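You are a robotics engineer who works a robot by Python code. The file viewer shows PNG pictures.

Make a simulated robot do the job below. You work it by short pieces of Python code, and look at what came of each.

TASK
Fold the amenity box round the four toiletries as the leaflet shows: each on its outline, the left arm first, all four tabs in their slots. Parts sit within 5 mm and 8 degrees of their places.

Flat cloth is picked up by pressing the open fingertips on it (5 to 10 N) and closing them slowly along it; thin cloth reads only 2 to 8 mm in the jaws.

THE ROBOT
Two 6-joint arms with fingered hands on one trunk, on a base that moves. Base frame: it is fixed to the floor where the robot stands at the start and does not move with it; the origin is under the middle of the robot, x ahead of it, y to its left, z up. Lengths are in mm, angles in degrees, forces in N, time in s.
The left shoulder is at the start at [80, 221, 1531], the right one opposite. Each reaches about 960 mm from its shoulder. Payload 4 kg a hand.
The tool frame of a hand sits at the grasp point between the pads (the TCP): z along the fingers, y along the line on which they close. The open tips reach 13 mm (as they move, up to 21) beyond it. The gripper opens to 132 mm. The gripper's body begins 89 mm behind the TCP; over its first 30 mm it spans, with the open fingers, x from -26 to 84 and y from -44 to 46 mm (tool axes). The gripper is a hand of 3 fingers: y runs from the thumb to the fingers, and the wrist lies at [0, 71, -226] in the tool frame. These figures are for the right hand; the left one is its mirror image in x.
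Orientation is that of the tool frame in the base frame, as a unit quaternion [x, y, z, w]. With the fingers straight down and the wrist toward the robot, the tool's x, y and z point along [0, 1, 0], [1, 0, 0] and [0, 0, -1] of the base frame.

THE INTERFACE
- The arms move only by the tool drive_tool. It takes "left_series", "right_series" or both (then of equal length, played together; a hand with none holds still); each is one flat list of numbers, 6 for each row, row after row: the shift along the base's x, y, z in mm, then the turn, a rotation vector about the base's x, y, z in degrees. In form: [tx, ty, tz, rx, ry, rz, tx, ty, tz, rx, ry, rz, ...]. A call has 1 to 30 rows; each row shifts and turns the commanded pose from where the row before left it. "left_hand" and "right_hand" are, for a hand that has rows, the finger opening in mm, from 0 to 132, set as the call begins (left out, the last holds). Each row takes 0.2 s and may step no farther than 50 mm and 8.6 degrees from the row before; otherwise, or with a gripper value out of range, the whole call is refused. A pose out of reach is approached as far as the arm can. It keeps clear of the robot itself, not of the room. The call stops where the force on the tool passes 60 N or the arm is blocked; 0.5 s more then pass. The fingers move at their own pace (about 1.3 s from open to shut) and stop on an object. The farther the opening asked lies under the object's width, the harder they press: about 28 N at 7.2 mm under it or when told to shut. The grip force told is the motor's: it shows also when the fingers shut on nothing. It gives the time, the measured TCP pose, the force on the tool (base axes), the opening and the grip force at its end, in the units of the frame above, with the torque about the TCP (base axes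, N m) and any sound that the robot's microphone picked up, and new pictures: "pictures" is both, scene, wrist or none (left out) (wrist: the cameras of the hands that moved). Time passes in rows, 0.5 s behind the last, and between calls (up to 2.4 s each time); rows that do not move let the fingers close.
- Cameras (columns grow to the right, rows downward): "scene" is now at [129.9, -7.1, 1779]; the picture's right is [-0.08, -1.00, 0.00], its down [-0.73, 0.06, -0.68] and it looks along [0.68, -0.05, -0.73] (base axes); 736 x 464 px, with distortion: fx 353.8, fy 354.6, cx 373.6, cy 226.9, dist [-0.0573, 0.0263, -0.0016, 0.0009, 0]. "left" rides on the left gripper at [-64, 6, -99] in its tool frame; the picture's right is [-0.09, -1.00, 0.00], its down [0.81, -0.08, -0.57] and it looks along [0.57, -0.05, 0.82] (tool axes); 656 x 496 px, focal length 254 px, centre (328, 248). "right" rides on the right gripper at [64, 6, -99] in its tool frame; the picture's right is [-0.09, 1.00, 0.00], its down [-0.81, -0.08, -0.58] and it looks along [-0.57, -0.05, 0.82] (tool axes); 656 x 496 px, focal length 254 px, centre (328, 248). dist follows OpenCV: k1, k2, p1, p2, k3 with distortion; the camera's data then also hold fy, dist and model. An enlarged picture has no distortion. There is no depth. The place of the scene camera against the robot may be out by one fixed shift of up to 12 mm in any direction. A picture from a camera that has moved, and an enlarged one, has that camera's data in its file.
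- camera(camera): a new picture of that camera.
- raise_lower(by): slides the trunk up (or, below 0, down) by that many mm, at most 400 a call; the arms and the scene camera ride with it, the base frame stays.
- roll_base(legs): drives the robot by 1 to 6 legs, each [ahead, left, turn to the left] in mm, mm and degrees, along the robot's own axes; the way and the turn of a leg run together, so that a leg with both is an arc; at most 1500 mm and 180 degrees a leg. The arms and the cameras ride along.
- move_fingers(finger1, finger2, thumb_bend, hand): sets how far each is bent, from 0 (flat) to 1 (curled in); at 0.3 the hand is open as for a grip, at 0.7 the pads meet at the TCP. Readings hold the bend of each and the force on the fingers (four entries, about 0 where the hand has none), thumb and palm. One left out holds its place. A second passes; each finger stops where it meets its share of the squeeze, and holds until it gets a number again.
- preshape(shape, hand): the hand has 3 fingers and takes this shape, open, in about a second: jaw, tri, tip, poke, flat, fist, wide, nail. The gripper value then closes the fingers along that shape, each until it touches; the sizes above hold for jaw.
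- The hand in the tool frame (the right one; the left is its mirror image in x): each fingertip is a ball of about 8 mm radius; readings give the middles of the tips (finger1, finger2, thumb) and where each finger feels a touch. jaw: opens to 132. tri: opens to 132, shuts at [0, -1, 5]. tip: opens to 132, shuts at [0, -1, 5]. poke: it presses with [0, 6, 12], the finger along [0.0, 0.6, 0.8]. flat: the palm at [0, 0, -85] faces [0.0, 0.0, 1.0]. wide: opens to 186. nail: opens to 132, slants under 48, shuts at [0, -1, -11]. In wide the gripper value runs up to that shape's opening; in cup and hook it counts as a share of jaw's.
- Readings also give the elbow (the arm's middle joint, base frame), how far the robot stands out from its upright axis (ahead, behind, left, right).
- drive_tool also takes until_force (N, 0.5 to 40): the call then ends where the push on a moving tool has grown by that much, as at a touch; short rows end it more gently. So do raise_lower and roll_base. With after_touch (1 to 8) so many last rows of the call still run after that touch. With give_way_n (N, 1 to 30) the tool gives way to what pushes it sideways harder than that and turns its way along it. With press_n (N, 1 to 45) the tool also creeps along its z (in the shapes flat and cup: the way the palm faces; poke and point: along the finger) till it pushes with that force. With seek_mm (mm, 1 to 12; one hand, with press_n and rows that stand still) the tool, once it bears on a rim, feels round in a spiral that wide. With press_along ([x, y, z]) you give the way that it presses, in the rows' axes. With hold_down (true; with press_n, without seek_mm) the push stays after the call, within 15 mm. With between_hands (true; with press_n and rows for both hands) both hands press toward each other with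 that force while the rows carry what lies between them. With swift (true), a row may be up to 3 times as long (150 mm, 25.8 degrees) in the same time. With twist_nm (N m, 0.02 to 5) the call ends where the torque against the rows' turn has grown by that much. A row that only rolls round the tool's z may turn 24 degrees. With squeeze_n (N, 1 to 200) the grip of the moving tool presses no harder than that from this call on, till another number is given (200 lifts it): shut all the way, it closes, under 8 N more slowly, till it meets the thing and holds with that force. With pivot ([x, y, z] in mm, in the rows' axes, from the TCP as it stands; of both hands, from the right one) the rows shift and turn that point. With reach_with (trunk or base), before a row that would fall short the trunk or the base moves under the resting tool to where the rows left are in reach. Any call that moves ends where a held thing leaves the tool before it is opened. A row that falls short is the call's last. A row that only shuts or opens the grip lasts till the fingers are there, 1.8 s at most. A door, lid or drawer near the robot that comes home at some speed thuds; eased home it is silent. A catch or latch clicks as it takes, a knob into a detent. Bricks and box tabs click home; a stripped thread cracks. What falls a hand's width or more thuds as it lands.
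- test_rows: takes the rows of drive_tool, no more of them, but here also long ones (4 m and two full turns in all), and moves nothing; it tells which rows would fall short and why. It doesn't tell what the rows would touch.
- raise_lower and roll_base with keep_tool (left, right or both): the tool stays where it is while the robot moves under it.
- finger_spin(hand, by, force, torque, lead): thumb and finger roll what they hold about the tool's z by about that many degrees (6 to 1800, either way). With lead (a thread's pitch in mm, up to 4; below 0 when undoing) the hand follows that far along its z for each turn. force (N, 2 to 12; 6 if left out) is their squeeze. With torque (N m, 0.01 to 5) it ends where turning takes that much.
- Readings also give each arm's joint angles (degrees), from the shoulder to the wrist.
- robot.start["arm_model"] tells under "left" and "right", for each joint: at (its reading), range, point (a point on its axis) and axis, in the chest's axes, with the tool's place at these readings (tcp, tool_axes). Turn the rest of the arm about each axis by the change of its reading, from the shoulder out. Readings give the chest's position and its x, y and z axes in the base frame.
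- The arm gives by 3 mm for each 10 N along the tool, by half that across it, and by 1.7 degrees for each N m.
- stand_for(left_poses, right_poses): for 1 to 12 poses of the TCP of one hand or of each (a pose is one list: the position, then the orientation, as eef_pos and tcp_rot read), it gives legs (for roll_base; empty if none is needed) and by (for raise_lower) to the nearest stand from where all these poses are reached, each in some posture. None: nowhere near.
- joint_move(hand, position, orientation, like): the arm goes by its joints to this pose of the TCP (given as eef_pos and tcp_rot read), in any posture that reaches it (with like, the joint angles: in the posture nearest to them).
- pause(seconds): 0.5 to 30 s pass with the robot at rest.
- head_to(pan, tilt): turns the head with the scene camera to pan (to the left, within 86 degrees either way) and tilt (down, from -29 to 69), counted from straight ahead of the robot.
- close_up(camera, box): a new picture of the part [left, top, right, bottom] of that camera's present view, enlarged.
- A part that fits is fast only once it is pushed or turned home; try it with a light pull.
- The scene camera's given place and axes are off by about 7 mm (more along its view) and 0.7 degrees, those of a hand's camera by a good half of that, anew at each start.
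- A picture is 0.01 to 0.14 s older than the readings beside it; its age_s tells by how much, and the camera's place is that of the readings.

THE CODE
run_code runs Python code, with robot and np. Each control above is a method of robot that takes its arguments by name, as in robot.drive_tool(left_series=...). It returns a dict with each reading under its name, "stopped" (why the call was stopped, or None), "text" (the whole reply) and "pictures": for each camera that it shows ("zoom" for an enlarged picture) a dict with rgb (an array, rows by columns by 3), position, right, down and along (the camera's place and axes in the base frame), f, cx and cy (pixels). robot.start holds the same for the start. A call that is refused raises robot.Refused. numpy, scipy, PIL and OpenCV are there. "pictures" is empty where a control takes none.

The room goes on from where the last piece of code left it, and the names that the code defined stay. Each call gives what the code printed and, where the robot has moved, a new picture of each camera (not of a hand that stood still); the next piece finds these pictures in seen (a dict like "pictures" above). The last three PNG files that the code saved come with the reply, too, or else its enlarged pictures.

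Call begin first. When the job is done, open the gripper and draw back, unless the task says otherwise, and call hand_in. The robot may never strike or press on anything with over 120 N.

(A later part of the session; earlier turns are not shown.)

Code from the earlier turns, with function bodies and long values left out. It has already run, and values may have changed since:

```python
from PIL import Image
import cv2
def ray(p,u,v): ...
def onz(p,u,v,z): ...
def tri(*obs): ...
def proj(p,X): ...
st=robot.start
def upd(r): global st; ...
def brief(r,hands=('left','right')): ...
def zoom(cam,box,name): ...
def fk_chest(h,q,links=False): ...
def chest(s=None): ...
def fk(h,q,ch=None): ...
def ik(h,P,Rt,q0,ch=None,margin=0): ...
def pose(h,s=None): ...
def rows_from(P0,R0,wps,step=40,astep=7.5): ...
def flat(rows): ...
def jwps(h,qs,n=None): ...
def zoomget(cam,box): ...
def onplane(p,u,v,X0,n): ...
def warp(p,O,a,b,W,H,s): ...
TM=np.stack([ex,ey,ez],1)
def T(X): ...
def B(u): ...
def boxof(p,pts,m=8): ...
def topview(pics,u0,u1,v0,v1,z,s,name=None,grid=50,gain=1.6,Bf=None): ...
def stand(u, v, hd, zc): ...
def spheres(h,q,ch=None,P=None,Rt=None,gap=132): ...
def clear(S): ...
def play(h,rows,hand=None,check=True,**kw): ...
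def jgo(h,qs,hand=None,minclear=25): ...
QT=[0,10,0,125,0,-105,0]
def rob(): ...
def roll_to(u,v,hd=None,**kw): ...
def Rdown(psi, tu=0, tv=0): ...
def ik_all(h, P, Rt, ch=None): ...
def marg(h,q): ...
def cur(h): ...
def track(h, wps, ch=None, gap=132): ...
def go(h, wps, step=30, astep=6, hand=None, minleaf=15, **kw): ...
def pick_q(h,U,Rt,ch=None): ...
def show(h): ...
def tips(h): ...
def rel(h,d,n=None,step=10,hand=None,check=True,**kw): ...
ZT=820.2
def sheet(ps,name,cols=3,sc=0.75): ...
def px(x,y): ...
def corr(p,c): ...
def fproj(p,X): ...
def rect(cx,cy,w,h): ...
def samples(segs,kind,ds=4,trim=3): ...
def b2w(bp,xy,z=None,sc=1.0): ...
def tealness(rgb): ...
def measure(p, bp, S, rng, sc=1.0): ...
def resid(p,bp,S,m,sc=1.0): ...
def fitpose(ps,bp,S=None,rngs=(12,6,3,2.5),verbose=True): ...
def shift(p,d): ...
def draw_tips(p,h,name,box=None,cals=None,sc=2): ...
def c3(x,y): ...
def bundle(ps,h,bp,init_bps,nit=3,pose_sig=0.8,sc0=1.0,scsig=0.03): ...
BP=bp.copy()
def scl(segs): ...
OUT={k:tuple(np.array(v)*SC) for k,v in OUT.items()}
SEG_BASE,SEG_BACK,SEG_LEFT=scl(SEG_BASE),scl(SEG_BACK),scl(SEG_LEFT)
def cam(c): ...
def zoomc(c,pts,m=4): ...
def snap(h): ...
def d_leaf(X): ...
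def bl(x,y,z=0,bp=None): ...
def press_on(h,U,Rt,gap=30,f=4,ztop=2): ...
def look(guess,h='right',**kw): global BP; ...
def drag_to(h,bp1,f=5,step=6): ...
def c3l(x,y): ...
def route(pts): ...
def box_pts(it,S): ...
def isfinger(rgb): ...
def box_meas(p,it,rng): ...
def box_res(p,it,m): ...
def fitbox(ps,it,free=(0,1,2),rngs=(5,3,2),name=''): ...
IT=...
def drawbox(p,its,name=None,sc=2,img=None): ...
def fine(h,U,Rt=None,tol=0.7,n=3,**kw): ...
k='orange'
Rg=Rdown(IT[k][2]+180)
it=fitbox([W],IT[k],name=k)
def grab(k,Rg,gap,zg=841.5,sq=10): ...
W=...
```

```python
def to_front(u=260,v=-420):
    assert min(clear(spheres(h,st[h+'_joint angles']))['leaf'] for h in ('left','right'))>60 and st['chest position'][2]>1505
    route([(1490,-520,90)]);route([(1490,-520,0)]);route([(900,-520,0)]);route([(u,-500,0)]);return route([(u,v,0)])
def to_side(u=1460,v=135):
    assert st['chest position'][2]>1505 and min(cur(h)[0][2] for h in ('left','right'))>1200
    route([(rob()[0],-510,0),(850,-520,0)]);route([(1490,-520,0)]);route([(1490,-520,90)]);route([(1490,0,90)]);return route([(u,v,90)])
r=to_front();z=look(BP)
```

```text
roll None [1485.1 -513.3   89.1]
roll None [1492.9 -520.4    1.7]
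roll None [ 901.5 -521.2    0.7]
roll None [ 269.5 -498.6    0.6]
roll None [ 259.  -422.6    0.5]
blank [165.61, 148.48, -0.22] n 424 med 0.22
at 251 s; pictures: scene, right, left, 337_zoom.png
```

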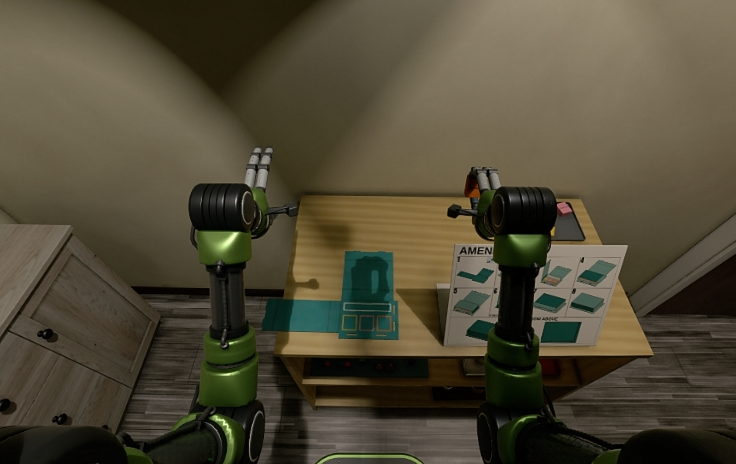

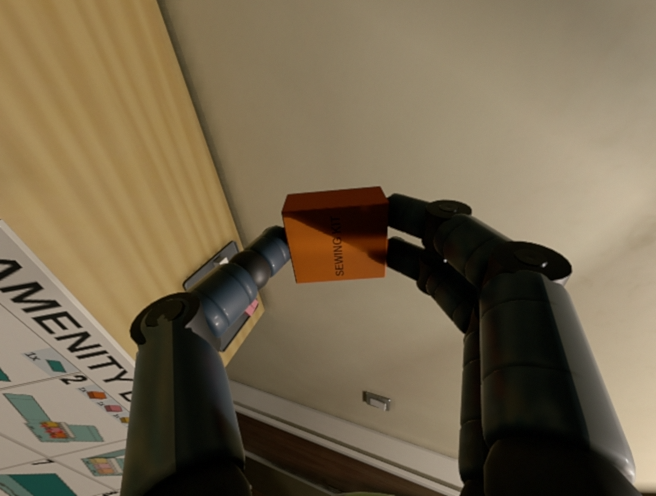

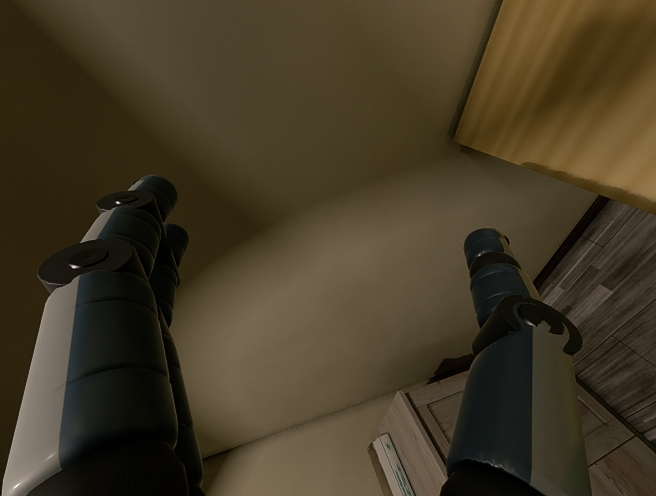

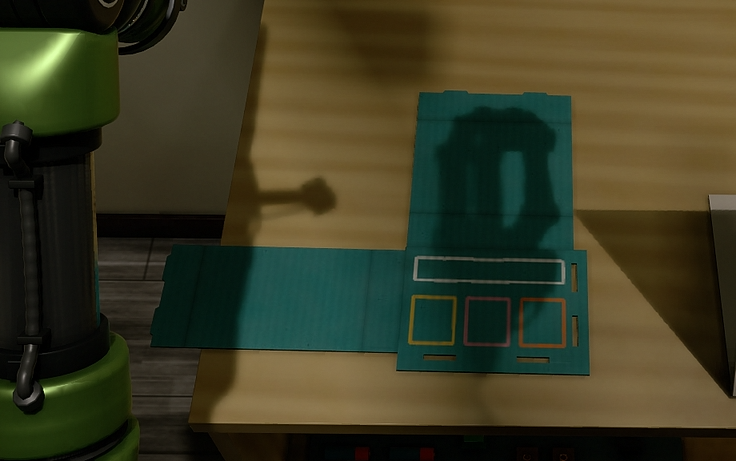

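```python
def w2b(U,bp=None):
    bp=BP if bp is None else bp;c_,s_=np.cos(np.radians(bp[2])),np.sin(np.radians(bp[2]));d_=np.array(U[:2])-bp[:2]
    return np.array([c_*d_[0]+s_*d_[1],-s_*d_[0]+c_*d_[1]])
def wrap(a): return (a+90)%180-90
def align(k,dz,off=(0,0),size=(39.6,44.6),name='a.png'):
    global BP
    W=snap('right');U,Rt=cur('right')
    BP=fitpose([W],BP,rngs=(6,4,2.5))
    psi=np.degrees(np.arctan2(-(TM.T@Rt)[0,1],(TM.T@Rt)[1,1]))
    it=fitbox([W],[U[0],U[1],psi,U[2]+dz,*size],name=k+' in hand')
    e=w2b(it[:2])-np.array(OUT[k][:2])-np.array(off);ea=wrap(it[2]-BP[2]);print('offset',e,'angle %.1f'%ea)
    img=drawbox(W,[it])
    for kk,v in OUT.items():
        pts=b2w(BP,[s[0] for s in rect(*v)]);cv2.polylines(img,[np.round((fproj(W,pts)+.5)*2-.5).astype(np.int32)],True,(255,0,0),1)
    Image.fromarray(img[100:800,200:1100]).save(name)
    return e,ea,it
Ut=bl(*OUT['orange'][:2])
q=pick_q('right',[270,70,960],Rdown(170));print(q)
jgo('right',[[-22,8,0,118,-10,-100,-40],q])
go('right',[([Ut[0],Ut[1],880],Rdown(180)),([Ut[0],Ut[1],852],None)]);fine('right',[Ut[0],Ut[1],852],Rdown(180));show('right')
e,ea,it=align('orange',6.6)
```

```text
[ -32.3    4.3    0.    98.6  -27.   -73.3 -136.4]
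right U [291.5  77.6 852. ] z [0.0, 0.0, -1.0] y [0.001, -1.0, 0.0] F [-0.3 -0.9  0.4] gap 40.7 grip 9.6 stop None q [-28.0, 2.0, 0.0, 83.0, -23.0, -52.0, -143.0]
blank [167.31, 150.49, -0.43] n 302 med 0.58
orange in hand [294.2, 75.7, -180.7, 859.8, 39.6, 44.6] n 36 med 0.21
offset [ 1.9 -4. ] angle -0.3
at 260 s; pictures: scene, right, a.png
```

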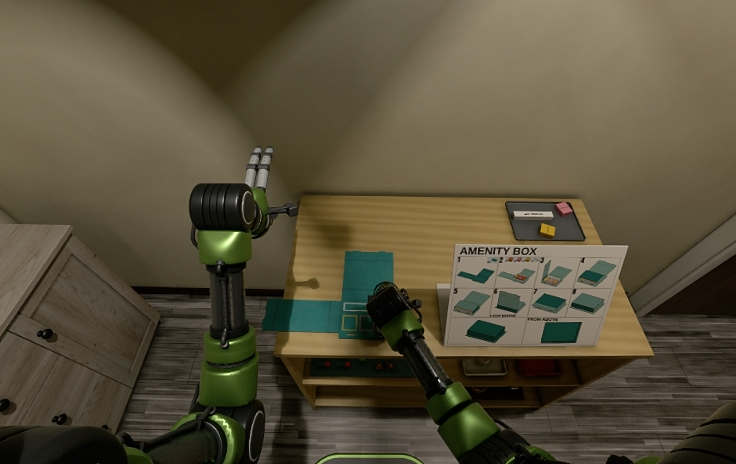

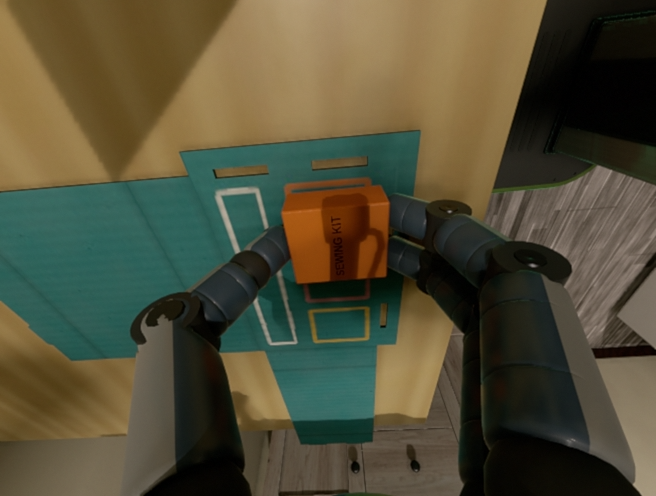

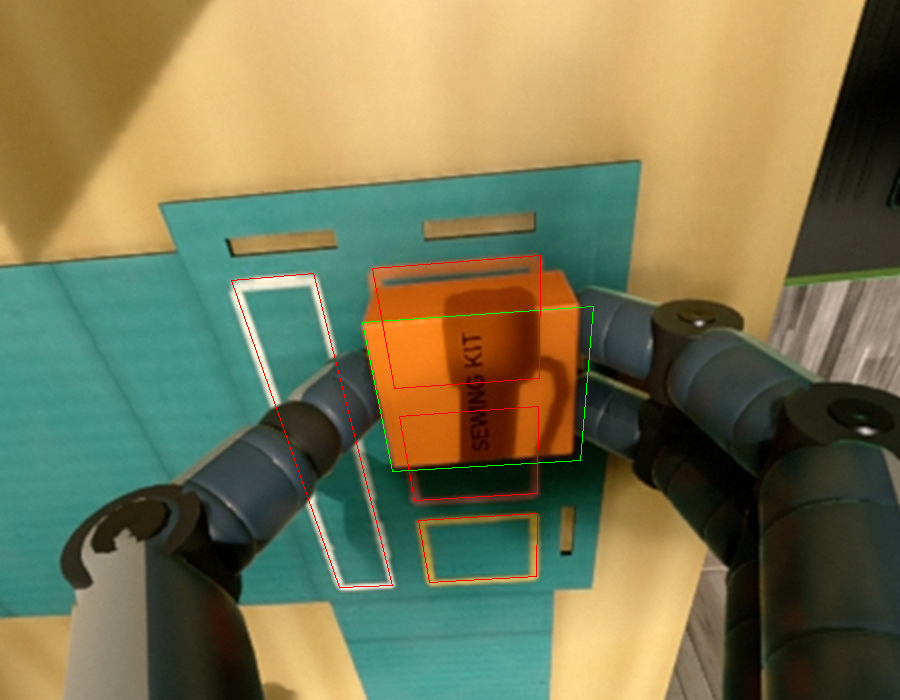

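```python
rel('right',[-0.5,3.2,-8]);show('right')
r=rel('right',[0,0,-10],step=1,until_force=1.5);show('right')
def basecheck(k,name='a.png',half=45):
    global BP
    W=snap('right');BP=fitpose([W],BP,rngs=(4,2.5))
    z=zoomc('right',b2w(BP,[[OUT[k][0]+a_*(OUT[k][2]/2+20),OUT[k][1]+b_*(OUT[k][3]/2+20),z_] for a_ in (-1,1) for b_ in (-1,1) for z_ in (2,26)]))
    Bf=lambda U:b2w(BP,[[U[0],U[1],U[2]-ZT]])[0]
    i1=topview([W,z],-15,180,-125,15,ZT+2,5,grid=0,Bf=Bf)
    for kk,v in OUT.items():
        pts=np.array([s[0] for s in rect(*v)]);cv2.polylines(i1,[np.round(np.stack([(pts[:,0]+15)*5,(15-pts[:,1])*5],1)).astype(np.int32)],True,(255,0,0),1)
    Image.fromarray(i1).save(name);Image.fromarray(np.clip(z['rgb']*1.6,0,255).astype(np.uint8)).save('b.png');return W,z
W,z=basecheck('orange')
```

```text
right U [289.4  81.6 845. ] z [0.0, 0.0, -1.0] y [0.001, -1.0, 0.0] F [-0.5 -0.5 -0.6] gap 40.7 grip 9.6 stop None q [-28.0, 3.0, 0.0, 81.0, -24.0, -50.0, -142.0]
STOP stopped in row 9 (right hand): the force on the tool changed by as much as was asked; the commanded pose now lies on the row's line, as far along as the tool got
right U [290.1  80.6 840.3] z [0.0, 0.0, -1.0] y [0.001, -1.0, 0.0] F [ 0.7 -0.7 -1.2] gap 40.7 grip 9.7 stop stopped in row 9 (right hand): the force on the tool changed by as much as was asked; the commanded pose now lies on the row's line, as far along as the tool got q [-28.0, 3.0, 0.0, 80.0, -24.0, -49.0, -142.0]
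blank [166.55, 151.05, -0.34] n 280 med 0.29
at 264 s; pictures: scene, right, a.png, b.png
```

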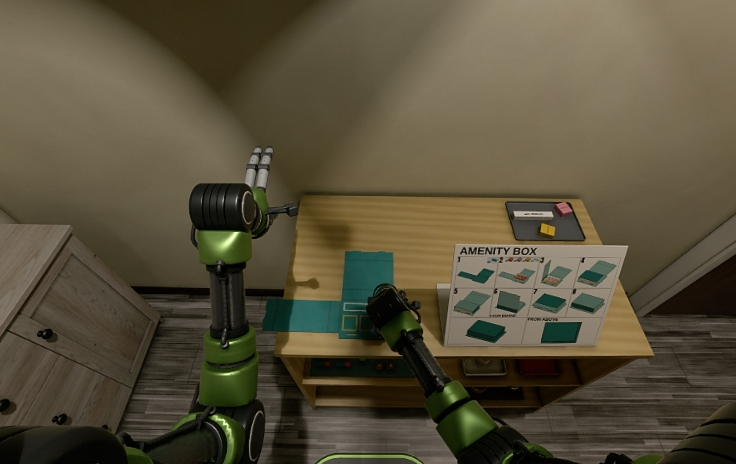

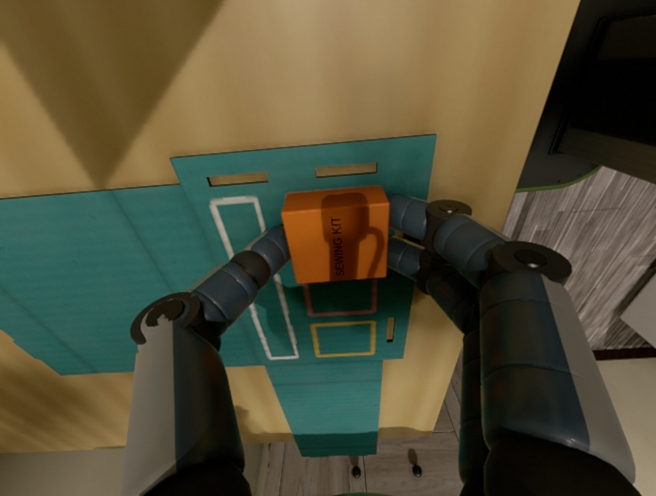

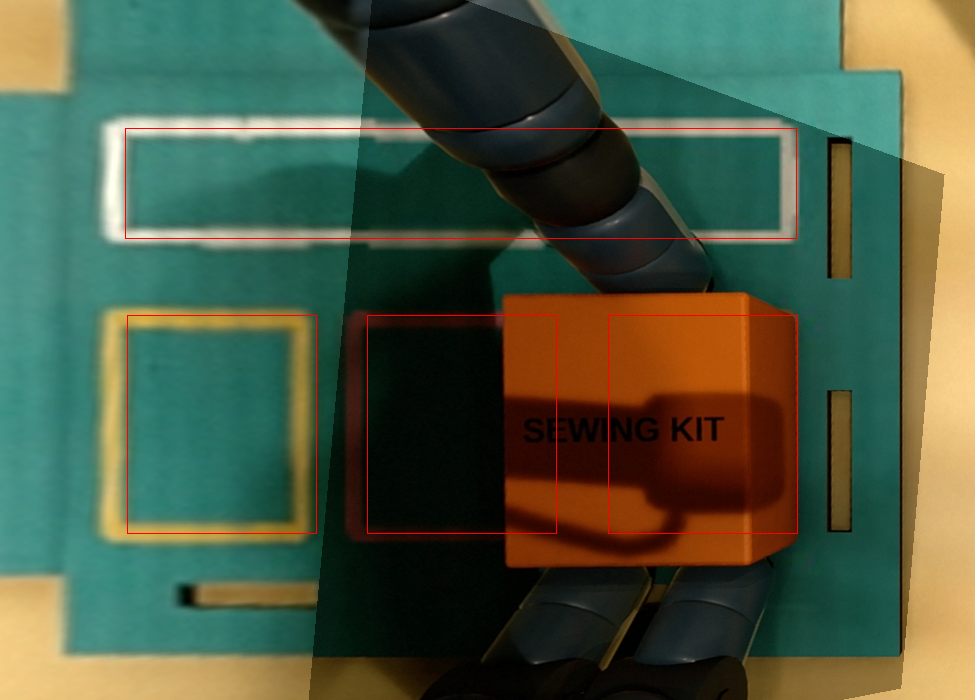

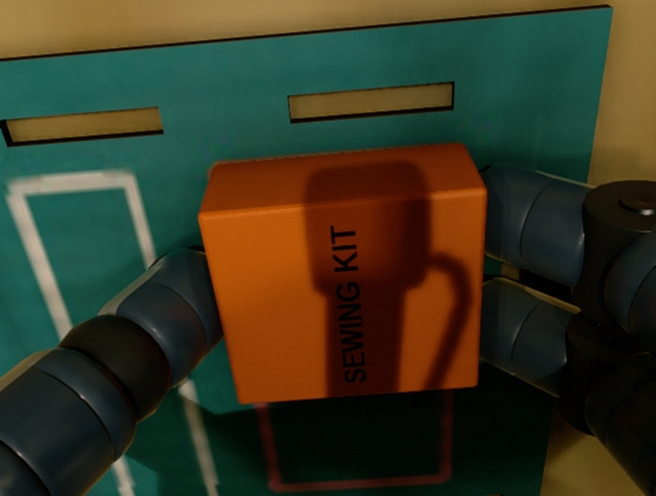

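```python
def release(gap,up=45):
    r=play('right',[[0,0,-0.4,0,0,0]]+[[0]*6]*3);print('F',r['right_mean force'])
    r=play('right',[[0]*6]*5,hand=gap)
    r=rel('right',[0,0,up],step=8);show('right')
release(54)
W,z=basecheck('orange')
it=fitbox([W],[*bl(*OUT['orange'][:2])[:2],0,845,39,44],name='orange',free=(0,1,2,4,5));print(w2b(it)-OUT['orange'][:2])
```

```text
F [0.06, -0.3, 0.41]
right U [291.5  79.6 885.5] z [0.002, 0.001, -1.0] y [0.001, -1.0, -0.001] F [ 0.5 -0.4 -0.3] gap 53.5 grip 0.2 stop None q [-28.0, 2.0, 0.0, 89.0, -22.0, -56.0, -146.0]
blank [166.31, 149.79, -0.23] n 319 med 0.31
orange [292.5, 79.7, 0.6, 845.0, 39.4, 44.9] n 57 med 0.02
[0.9 0.3]
at 269 s; pictures: scene, right, a.png, b.png
```

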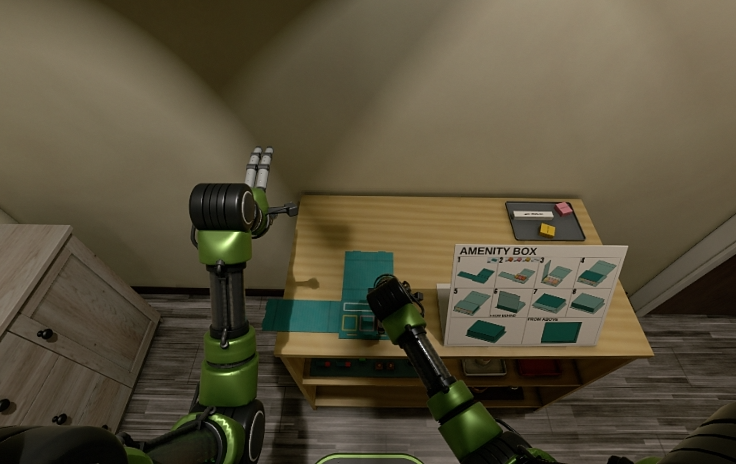

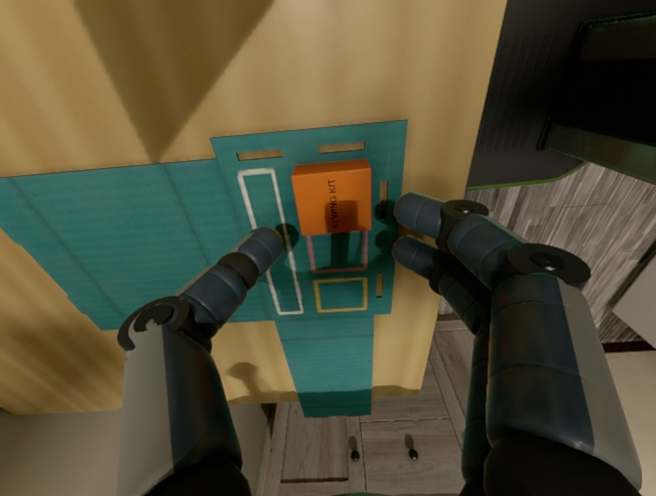

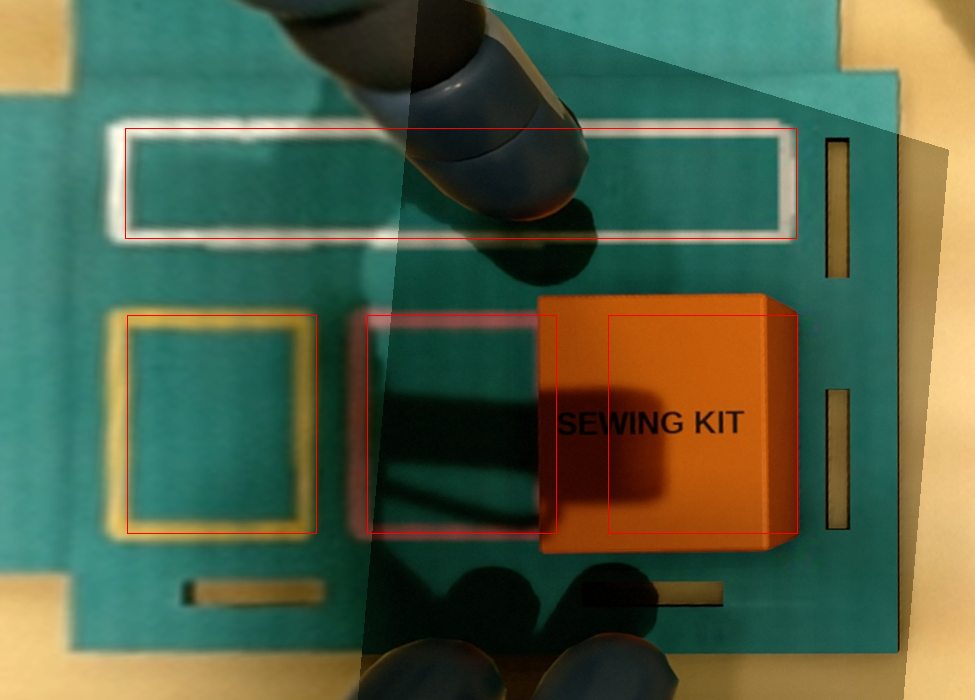

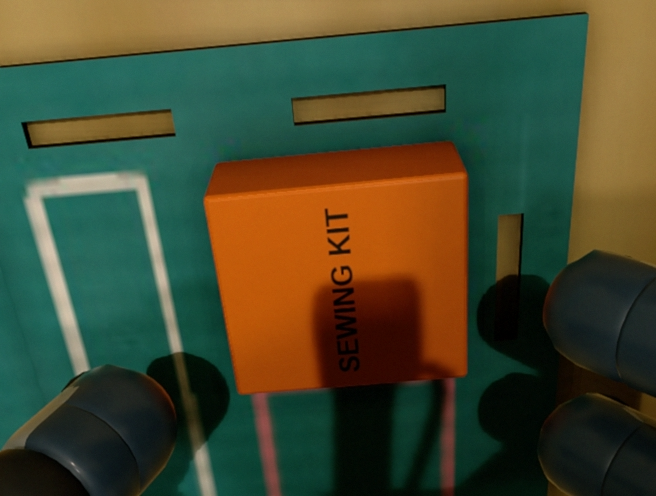

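```python
def park_front():
    go('right',[([270,70,960],Rdown(170) if abs(st['right_joint angles'][6])>80 else None)])
    jgo('right',[[-22,8,0,118,-10,-100,-40],QT])
def unpark_side():
    q=pick_q('right',[960,385,970],Rdown(-165));jgo('right',[[0,8,0,118,-10,-105,-30],q])
def park_side():
    go('right',[([930,400,930],Rdown(-170)),([960,385,970],Rdown(-165))])
    jgo('right',[[0,8,0,118,-10,-105,-30],QT])
park_front();to_side();unpark_side()
W=snap('right')
for k in ('pink','yellow','white'): IT[k]=fitbox([W],IT[k],name=k)
k='pink';Rg=Rdown(IT[k][2]+180)
print(track('right',[(B([*IT[k][:2],875]),Rg),(B([*IT[k][:2],841]),Rg)],gap=56))
drawbox(W,[IT[k] for k in ('pink','yellow','white')],'a.png',sc=1.5)
```

```text
roll None [ 862.3 -517.1    0.8]
roll None [1512.2 -519.3    0.7]
roll None [1488.5 -514.2   87.7]
roll None [1488.6   -1.2   90.1]
roll None [1459.1  128.9   90.1]
pink [927.7, 501.4, 18.9, 846.0, 39.6, 44.6] n 55 med 0.22
yellow [841.6, 403.6, -111.6, 846.0, 39.6, 44.6] n 55 med 0.37
white [810.9, 469.9, 180.4, 846.0, 133.7, 23.9] n 26 med 0.18
(array([  11. ,   10.5,    0. ,   71. ,  -38.1,  -64.7, -108.2]), np.float64(24.2), {'leaf': 141, 'wall': 9, 'table': 29}, np.float64(0.0))
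at 300 s; pictures: scene, right, left, a.png
```

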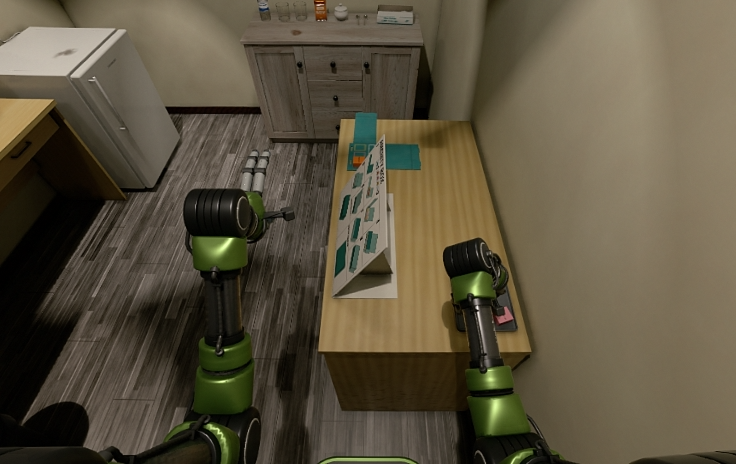

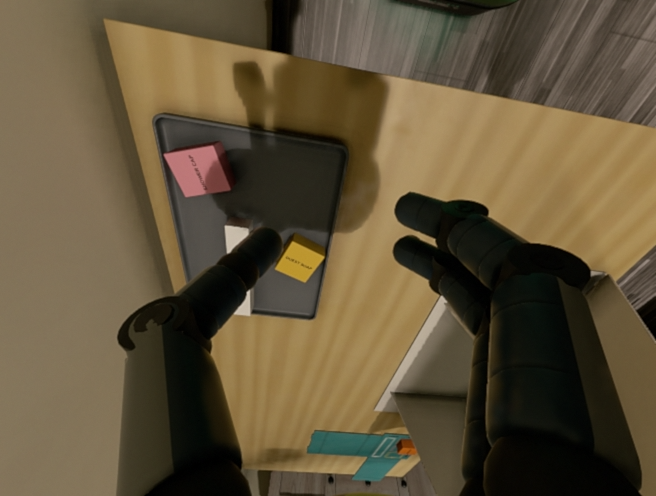

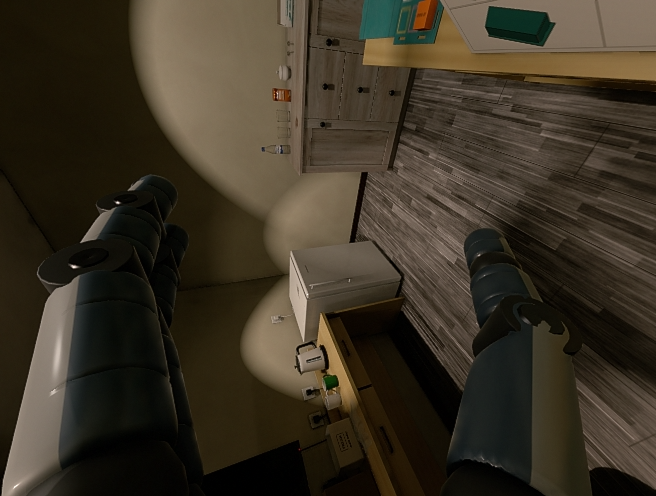

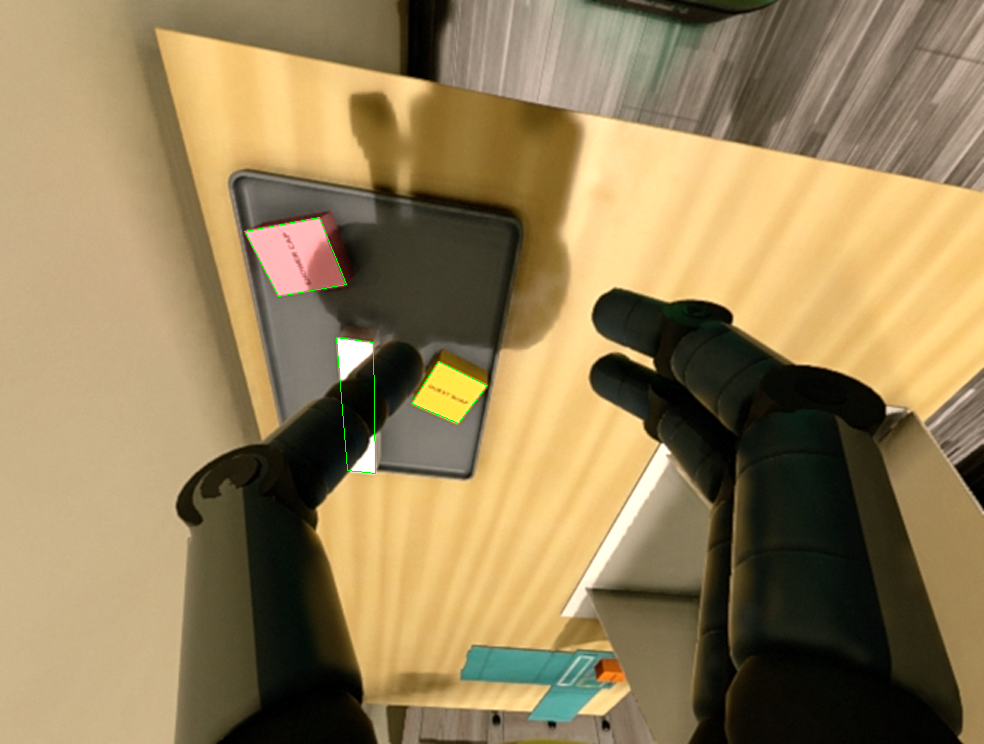

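```python
def clear(S):
    U=T(S[:,:3]);dl=d_leaf(S[:,:3])-S[:,3];dw=580-U[:,1]-S[:,3]
    dd=np.stack([np.maximum(0,np.maximum(-5-U[:,0],U[:,0]-1022)),np.maximum(0,np.maximum(-12-U[:,1],U[:,1]-572)),np.maximum(0,U[:,2]-ZT)],1)
    dt=np.linalg.norm(dd,axis=1)-S[:,3]
    return dict(leaf=round(dl.min()),wall=round(dw.min()),table=round(dt.min()))
go('right',[([935,470,890],Rg)],hand=55)
r=go('right',[([*IT[k][:2],872],Rg)],step=5,until_force=4);show('right')
if not r['stopped']:
    W=snap('right');IT[k]=fitbox([W],IT[k],name=k);Rg=Rdown(IT[k][2]+180)
    if grab(k,Rg,54,zg=844):
        Wg=snap('right');itg=fitbox([Wg],IT[k],name='gripped');DZ=846-cur('right')[0][2]
        rel('right',[0,0,30],step=8);rel('right',[0,-40,15],step=10);show('right')
```

```text
right U [924.9 500.8 872.4] z [0.004, 0.005, -1.0] y [0.326, -0.945, -0.004] F [-0.1 -0.3  0.2] gap 54.8 grip 0.0 stop None q [11.0, 9.0, 0.0, 79.0, -37.0, -70.0, -112.0]
pink [929.2, 502.7, 18.6, 846.0, 39.6, 44.6] n 55 med 0.20
STOP stopped in row 7 (right hand): the force on the tool changed by as much as was asked; the commanded pose now lies on the row's line, as far along as the tool got
right U [928.2 502.2 846.8] z [-0.004, -0.001, -1.0] y [0.326, -0.945, -0.001] F [ 0.6 -0.1  2.9] gap 54.0 grip 0.0 stop stopped in row 7 (right hand): the force on the tool changed by as much as was asked; the commanded pose now lies on the row's line, as far along as the tool got q [11.0, 9.0, 0.0, 74.0, -38.0, -65.0, -109.0]
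at 308 s; pictures: scene, right
```

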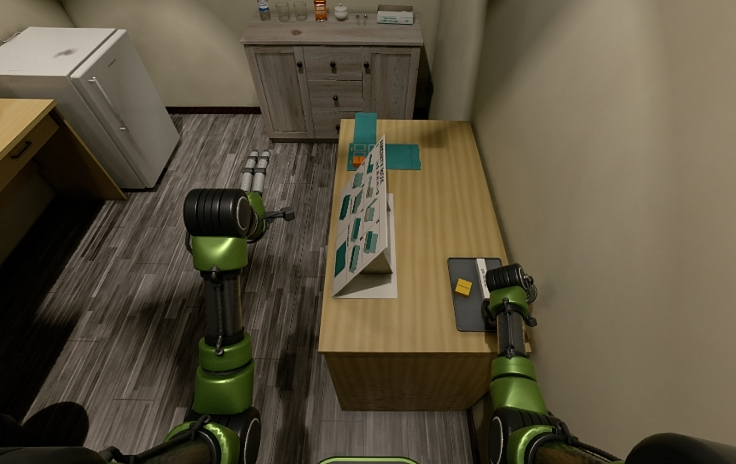

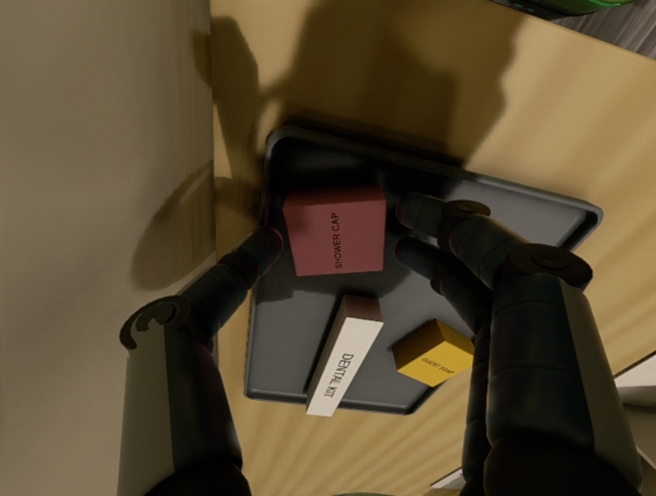

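```python
print(st.get('right_touch'))
rel('right',[0,0,1.0])
r=play('right',[[0]*6]*8,hand=0,squeeze_n=8);show('right');print(r['right_finger forces'],r.get('right_touch'))
rel('right',[0,0,3]);rel('right',[2,-16,0],step=4);r=rel('right',[0,0,-6],step=1,until_force=1.5);show('right')
play('right',[[0]*6]*5,hand=54)
U,_=cur('right');W=snap('right');IT[k]=fitbox([W],[U[0],U[1],IT[k][2],846,39.6,44.6],name=k)
```

```text
[None, None, [2.8, -38.9, 14.3]]
right U [928.5 502.4 847.3] z [-0.002, -0.004, -1.0] y [0.326, -0.945, 0.003] F [ 0.7 -0.3 -0.3] gap 42.0 grip 8.1 stop None q [12.0, 9.0, 0.0, 74.0, -37.0, -66.0, -110.0]
[4.0, 3.4, 0.1, 0.0, 7.4, 0.0] [[12.1, 23.2, 4.7], [-11.4, 22.7, 5.1], [-0.5, -20.9, 3.6]]
STOP stopped in row 6 (right hand): the force on the tool changed by as much as was asked; the commanded pose now lies on the row's line, as far along as the tool got
right U [930.8 486.2 846.3] z [-0.002, -0.004, -1.0] y [0.326, -0.945, 0.003] F [ 0.  -0.3  0. ] gap 42.3 grip 7.9 stop stopped in row 6 (right hand): the force on the tool changed by as much as was asked; the commanded pose now lies on the row's line, as far along as the tool got q [9.0, 8.0, 0.0, 75.0, -38.0, -67.0, -108.0]
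pink [932.1, 485.3, 18.6, 846.0, 39.6, 44.6] n 55 med 0.01
at 318 s; pictures: scene, right
```

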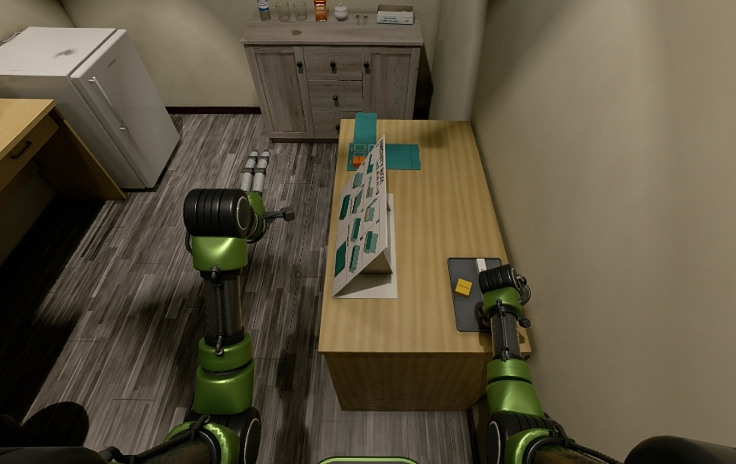

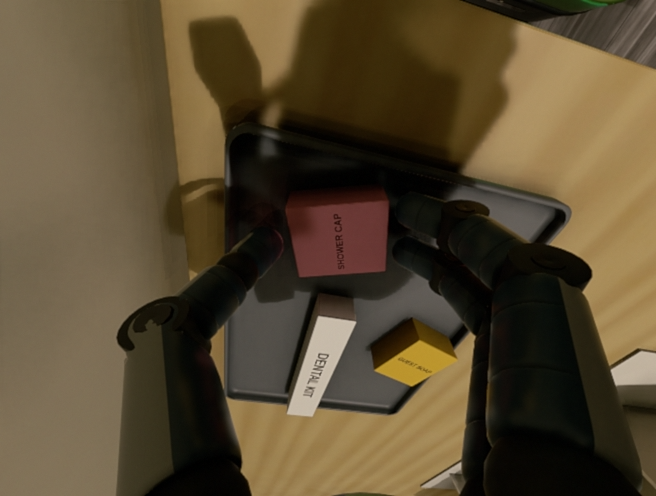

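```python
r=rel('right',[0.5,-0.5,-5],step=1.5,until_force=3);show('right')
r=play('right',[[0]*6]*8,hand=0,squeeze_n=10);show('right');print(r['right_finger forces'],r.get('right_touch'))
ZG=cur('right')[0][2]
rel('right',[0,0,35],step=8);rel('right',[0,-40,15],step=10);show('right')
assert 38<st['right_finger_gap']<46
park_side();to_front();z=look(BP,S=samples(SEG_BASE+SEG_BACK+SEG_LEFT,0))
def unpark_front():
    q=pick_q('right',[270,70,960],Rdown(170));jgo('right',[[-22,8,0,118,-10,-100,-40],q])
unpark_front();Ut=bl(*OUT['pink'][:2])
go('right',[([Ut[0],Ut[1],890],Rdown(180)),([Ut[0],Ut[1],872],None)]);fine('right',[Ut[0],Ut[1],872],Rdown(180));show('right')
e,ea,it=align('pink',845-ZG,size=(39.2,44.4))
```

```text
right U [933.3 487.  841.2] z [-0.002, -0.004, -1.0] y [0.326, -0.945, 0.003] F [ 0.5 -0.   0.2] gap 53.5 grip 0.1 stop None q [9.0, 8.0, 0.0, 74.0, -38.0, -66.0, -107.0]
right U [933.  485.1 841.1] z [-0.002, -0.004, -1.0] y [0.326, -0.945, 0.003] F [-0.4  0.5 -0.1] gap 41.3 grip 10.1 stop None q [9.0, 8.0, 0.0, 74.0, -38.0, -66.0, -107.0]
[4.2, 4.7, 0.0, 0.1, 9.1, 0.0] [[11.5, 22.0, 5.1], [-11.0, 22.9, 4.6], [-0.3, -21.5, 3.9]]
right U [932.7 445.6 889.3] z [-0.002, -0.001, -1.0] y [0.326, -0.945, 0.001] F [0.3 0.8 0.1] gap 41.2 grip 9.6 stop None q [4.0, 6.0, 0.0, 85.0, -37.0, -76.0, -108.0]
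roll None [1486.2 -521.    89.1]
roll None [1484.5 -523.7    0.5]
roll None [ 903.5 -518.6    0.7]
roll None [ 284.6 -500.4    0.2]
roll None [ 260.7 -422.4    0.1]
blank [166.18, 148.79, -0.04] n 242 med 0.20
right U [244.3  79.1 872.5] z [-0.0, -0.004, -1.0] y [-0.002, -1.0, 0.004] F [-0.9  0.1  0.9] gap 40.9 grip 9.9 stop None q [-34.0, 6.0, 0.0, 82.0, -26.0, -56.0, -137.0]
blank [166.04, 151.47, -0.29] n 241 med 0.13
pink in hand [242.9, 77.9, 179.3, 876.3, 39.2, 44.4] n 54 med 0.21
offset [-0.2 -3.3] angle -0.4
at 356 s; pictures: scene, right, left, a.png
```

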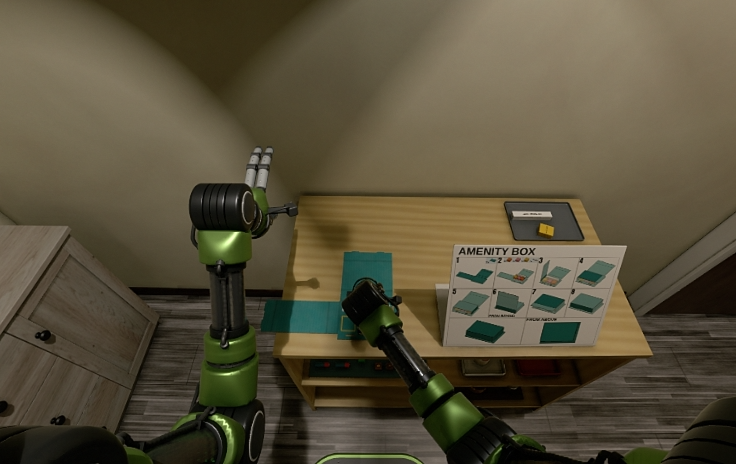

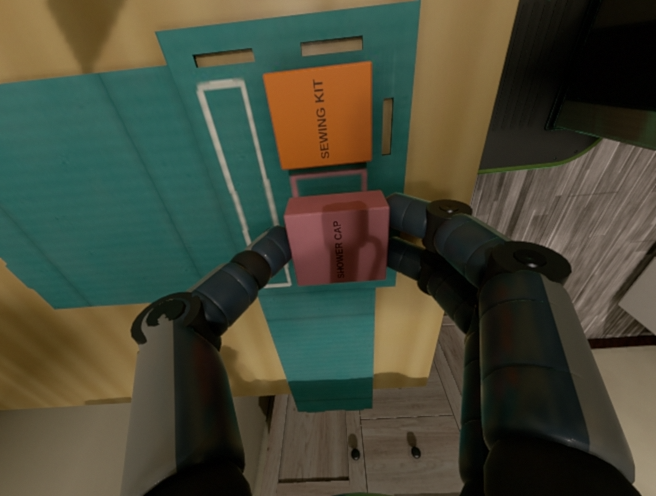

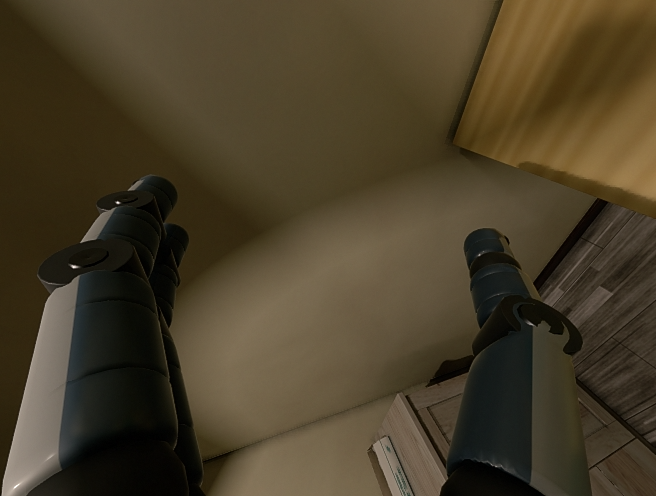

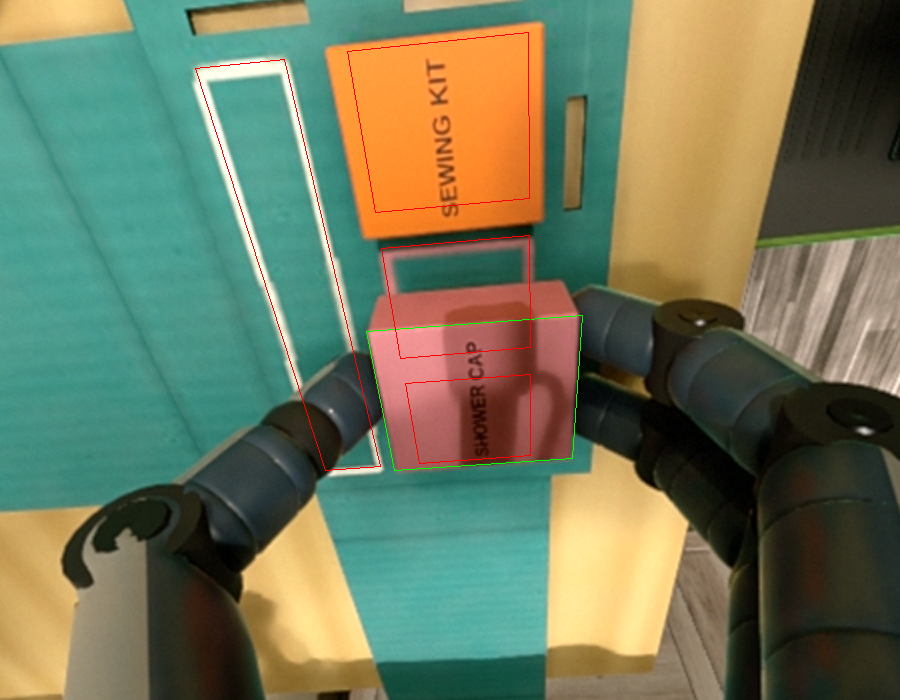

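```python
rel('right',[-e[0]-0.3,-e[1],0]);r=rel('right',[0,0,-26],step=4,until_force=3);show('right')
e,ea,it=align('pink',845-ZG,size=(39.2,44.4))
if np.abs(e+[0.3,0]).max()>0.7: rel('right',[-e[0]-0.3,-e[1],0])
r=rel('right',[0,0,-10],step=1,until_force=1.5);show('right')
e,ea,it=align('pink',845-ZG,size=(39.2,44.4))
if np.abs(e).max()<1.8:
    release(54);W,z=basecheck('pink')
    for kk in ('pink','orange'):
        it=fitbox([W],[*bl(*OUT[kk][:2])[:2],0,845,39.2,44.4],name=kk);print(w2b(it)-OUT[kk][:2])
```

```text
right U [243.2  80.7 845.8] z [-0.003, -0.004, -1.0] y [-0.002, -1.0, 0.004] F [-0.5  0.7  0.3] gap 41.0 grip 9.8 stop None q [-34.0, 7.0, 0.0, 76.0, -27.0, -52.0, -135.0]
blank [166.45, 150.01, -0.24] n 239 med 0.29
pink in hand [242.3, 79.5, 179.8, 849.6, 39.2, 44.4] n 55 med 0.20
offset [-1.2 -0.4] angle 0.0
STOP stopped in row 8 (right hand): the force on the tool changed by as much as was asked; the commanded pose now lies on the row's line, as far along as the tool got
right U [244.5  82.5 840. ] z [-0.003, -0.004, -1.0] y [-0.002, -1.0, 0.004] F [-0.2 -0.7  0.2] gap 41.1 grip 10.1 stop stopped in row 8 (right hand): the force on the tool changed by as much as was asked; the commanded pose now lies on the row's line, as far along as the tool got q [-34.0, 8.0, 0.0, 75.0, -27.0, -51.0, -135.0]
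blank [166.2, 150.45, -0.46] n 241 med 0.26
pink in hand [243.3, 80.8, 179.8, 844.0, 39.2, 44.4] n 52 med 0.20
offset [0.3 0.8] angle 0.2
F [0.35, 0.08, 0.96]
right U [242.9  83.2 883.6] z [-0.003, -0.004, -1.0] y [-0.002, -1.0, 0.004] F [0.2 0.1 1. ] gap 53.6 grip 0.1 stop None q [-34.0, 6.0, 0.0, 84.0, -25.0, -58.0, -139.0]
blank [166.0, 150.7, -0.37] n 285 med 0.43
pink [243.4, 81.1, -0.1, 845.0, 39.2, 44.4] n 55 med 0.04
[0.5 0.7]
orange [291.8, 80.4, 0.2, 845.0, 39.2, 44.4] n 55 med 0.02
[0.7 0.4]
at 367 s; pictures: scene, right, a.png, b.png
```

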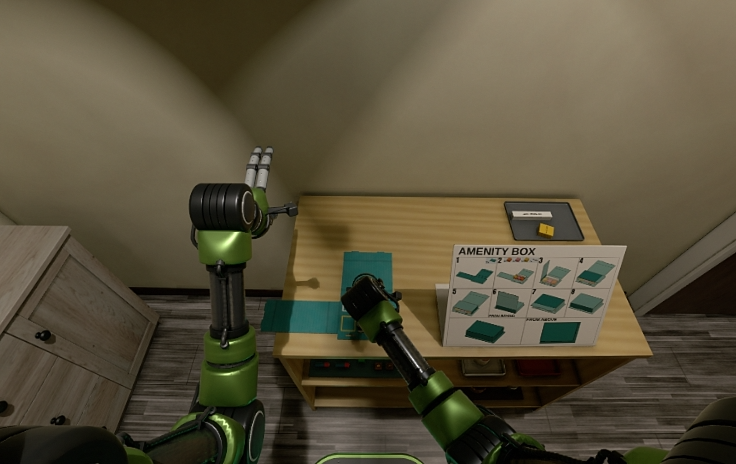

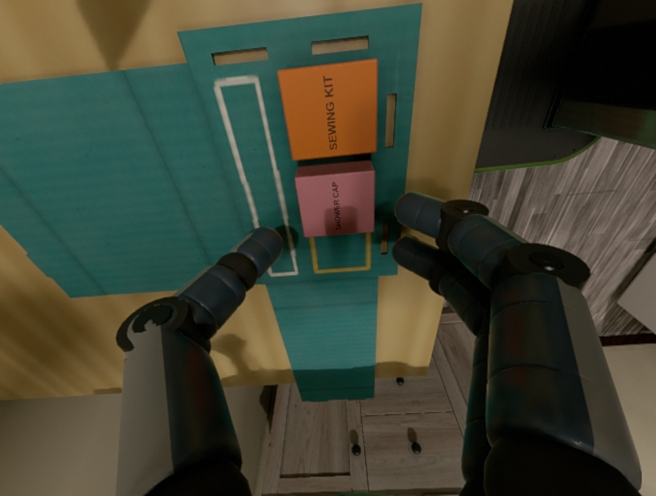

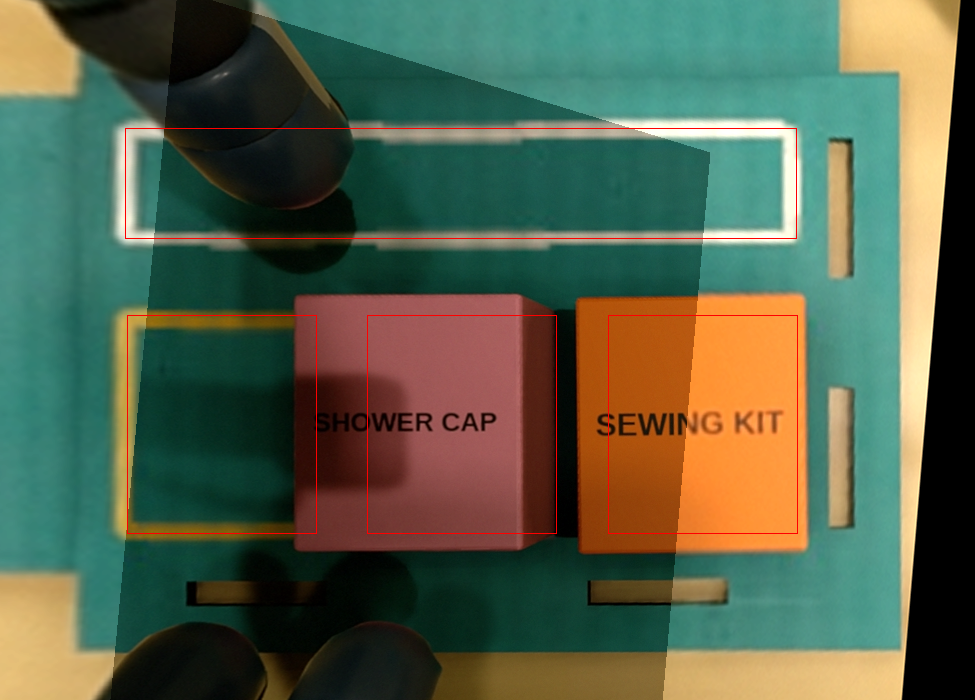

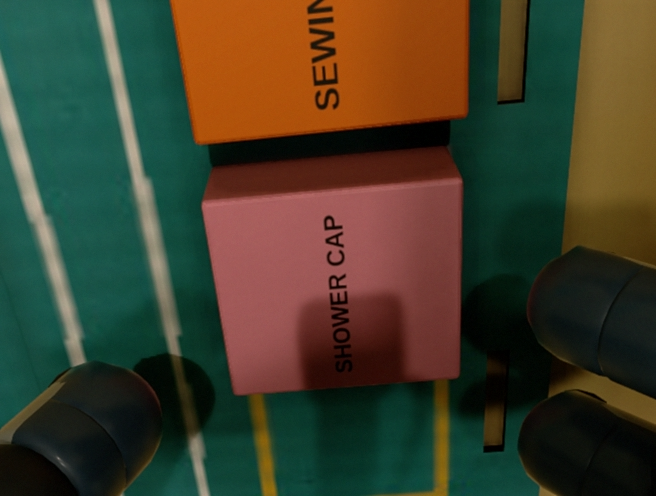

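```python
park_front();to_side();unpark_side()
W=snap('right')
for k in ('yellow',): IT[k]=fitbox([W],IT[k],name=k)
u,v,hd=rob()
for zc in (1520,1470,1430,1400):
    ch=stand(u,v,hd,zc);out=[]
    for z_ in (890,865,841):
        q=pick_q('right',[*IT['yellow'][:2],z_],Rdown(68),ch);out.append(None if q is None else (int(marg('right',q)),clear(spheres('right',q,ch,gap=56))))
    print(zc,out)
for (u,v,zc) in ((260,-400,1530),(260,-400,1500),(200,-400,1530),(150,-400,1530),(150,-400,1560),(100,-400,1560),(100,-400,1530),(100,-420,1500)):
    ch=stand(u,v,0,zc);out=[]
    for z_ in (890,870,840):
        q=pick_q('right',[243,140,z_],Rdown(0),ch);out.append(None if q is None else int(marg('right',q)))
    print((u,v,zc),out)
```

```text
roll None [ 837.  -520.4   -0.2]
roll None [1476.4 -518.7    0. ]
roll None [1491.1 -520.1   89.3]
roll None [1491.6    7.4   89.8]
roll None [1455.9  133.3   89.6]
yellow [843.0, 403.6, -111.9, 846.0, 39.6, 44.6] n 55 med 0.20
1520 [None, None, None]
1470 [None, (5, {'leaf': 119, 'wall': 88, 'table': 53}), None]
1430 [None, None, None]
1400 [None, None, None]
(260, -400, 1530) [9, None, None]
(260, -400, 1500) [0, 6, None]
(200, -400, 1530) [1, 7, None]
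(150, -400, 1530) [None, 3, 14]
(150, -400, 1560) [6, 14, None]
(100, -400, 1560) [3, 10, None]
(100, -400, 1530) [None, 0, 10]
(100, -420, 1500) [None, None, 5]
at 398 s; pictures: scene, right, left
```

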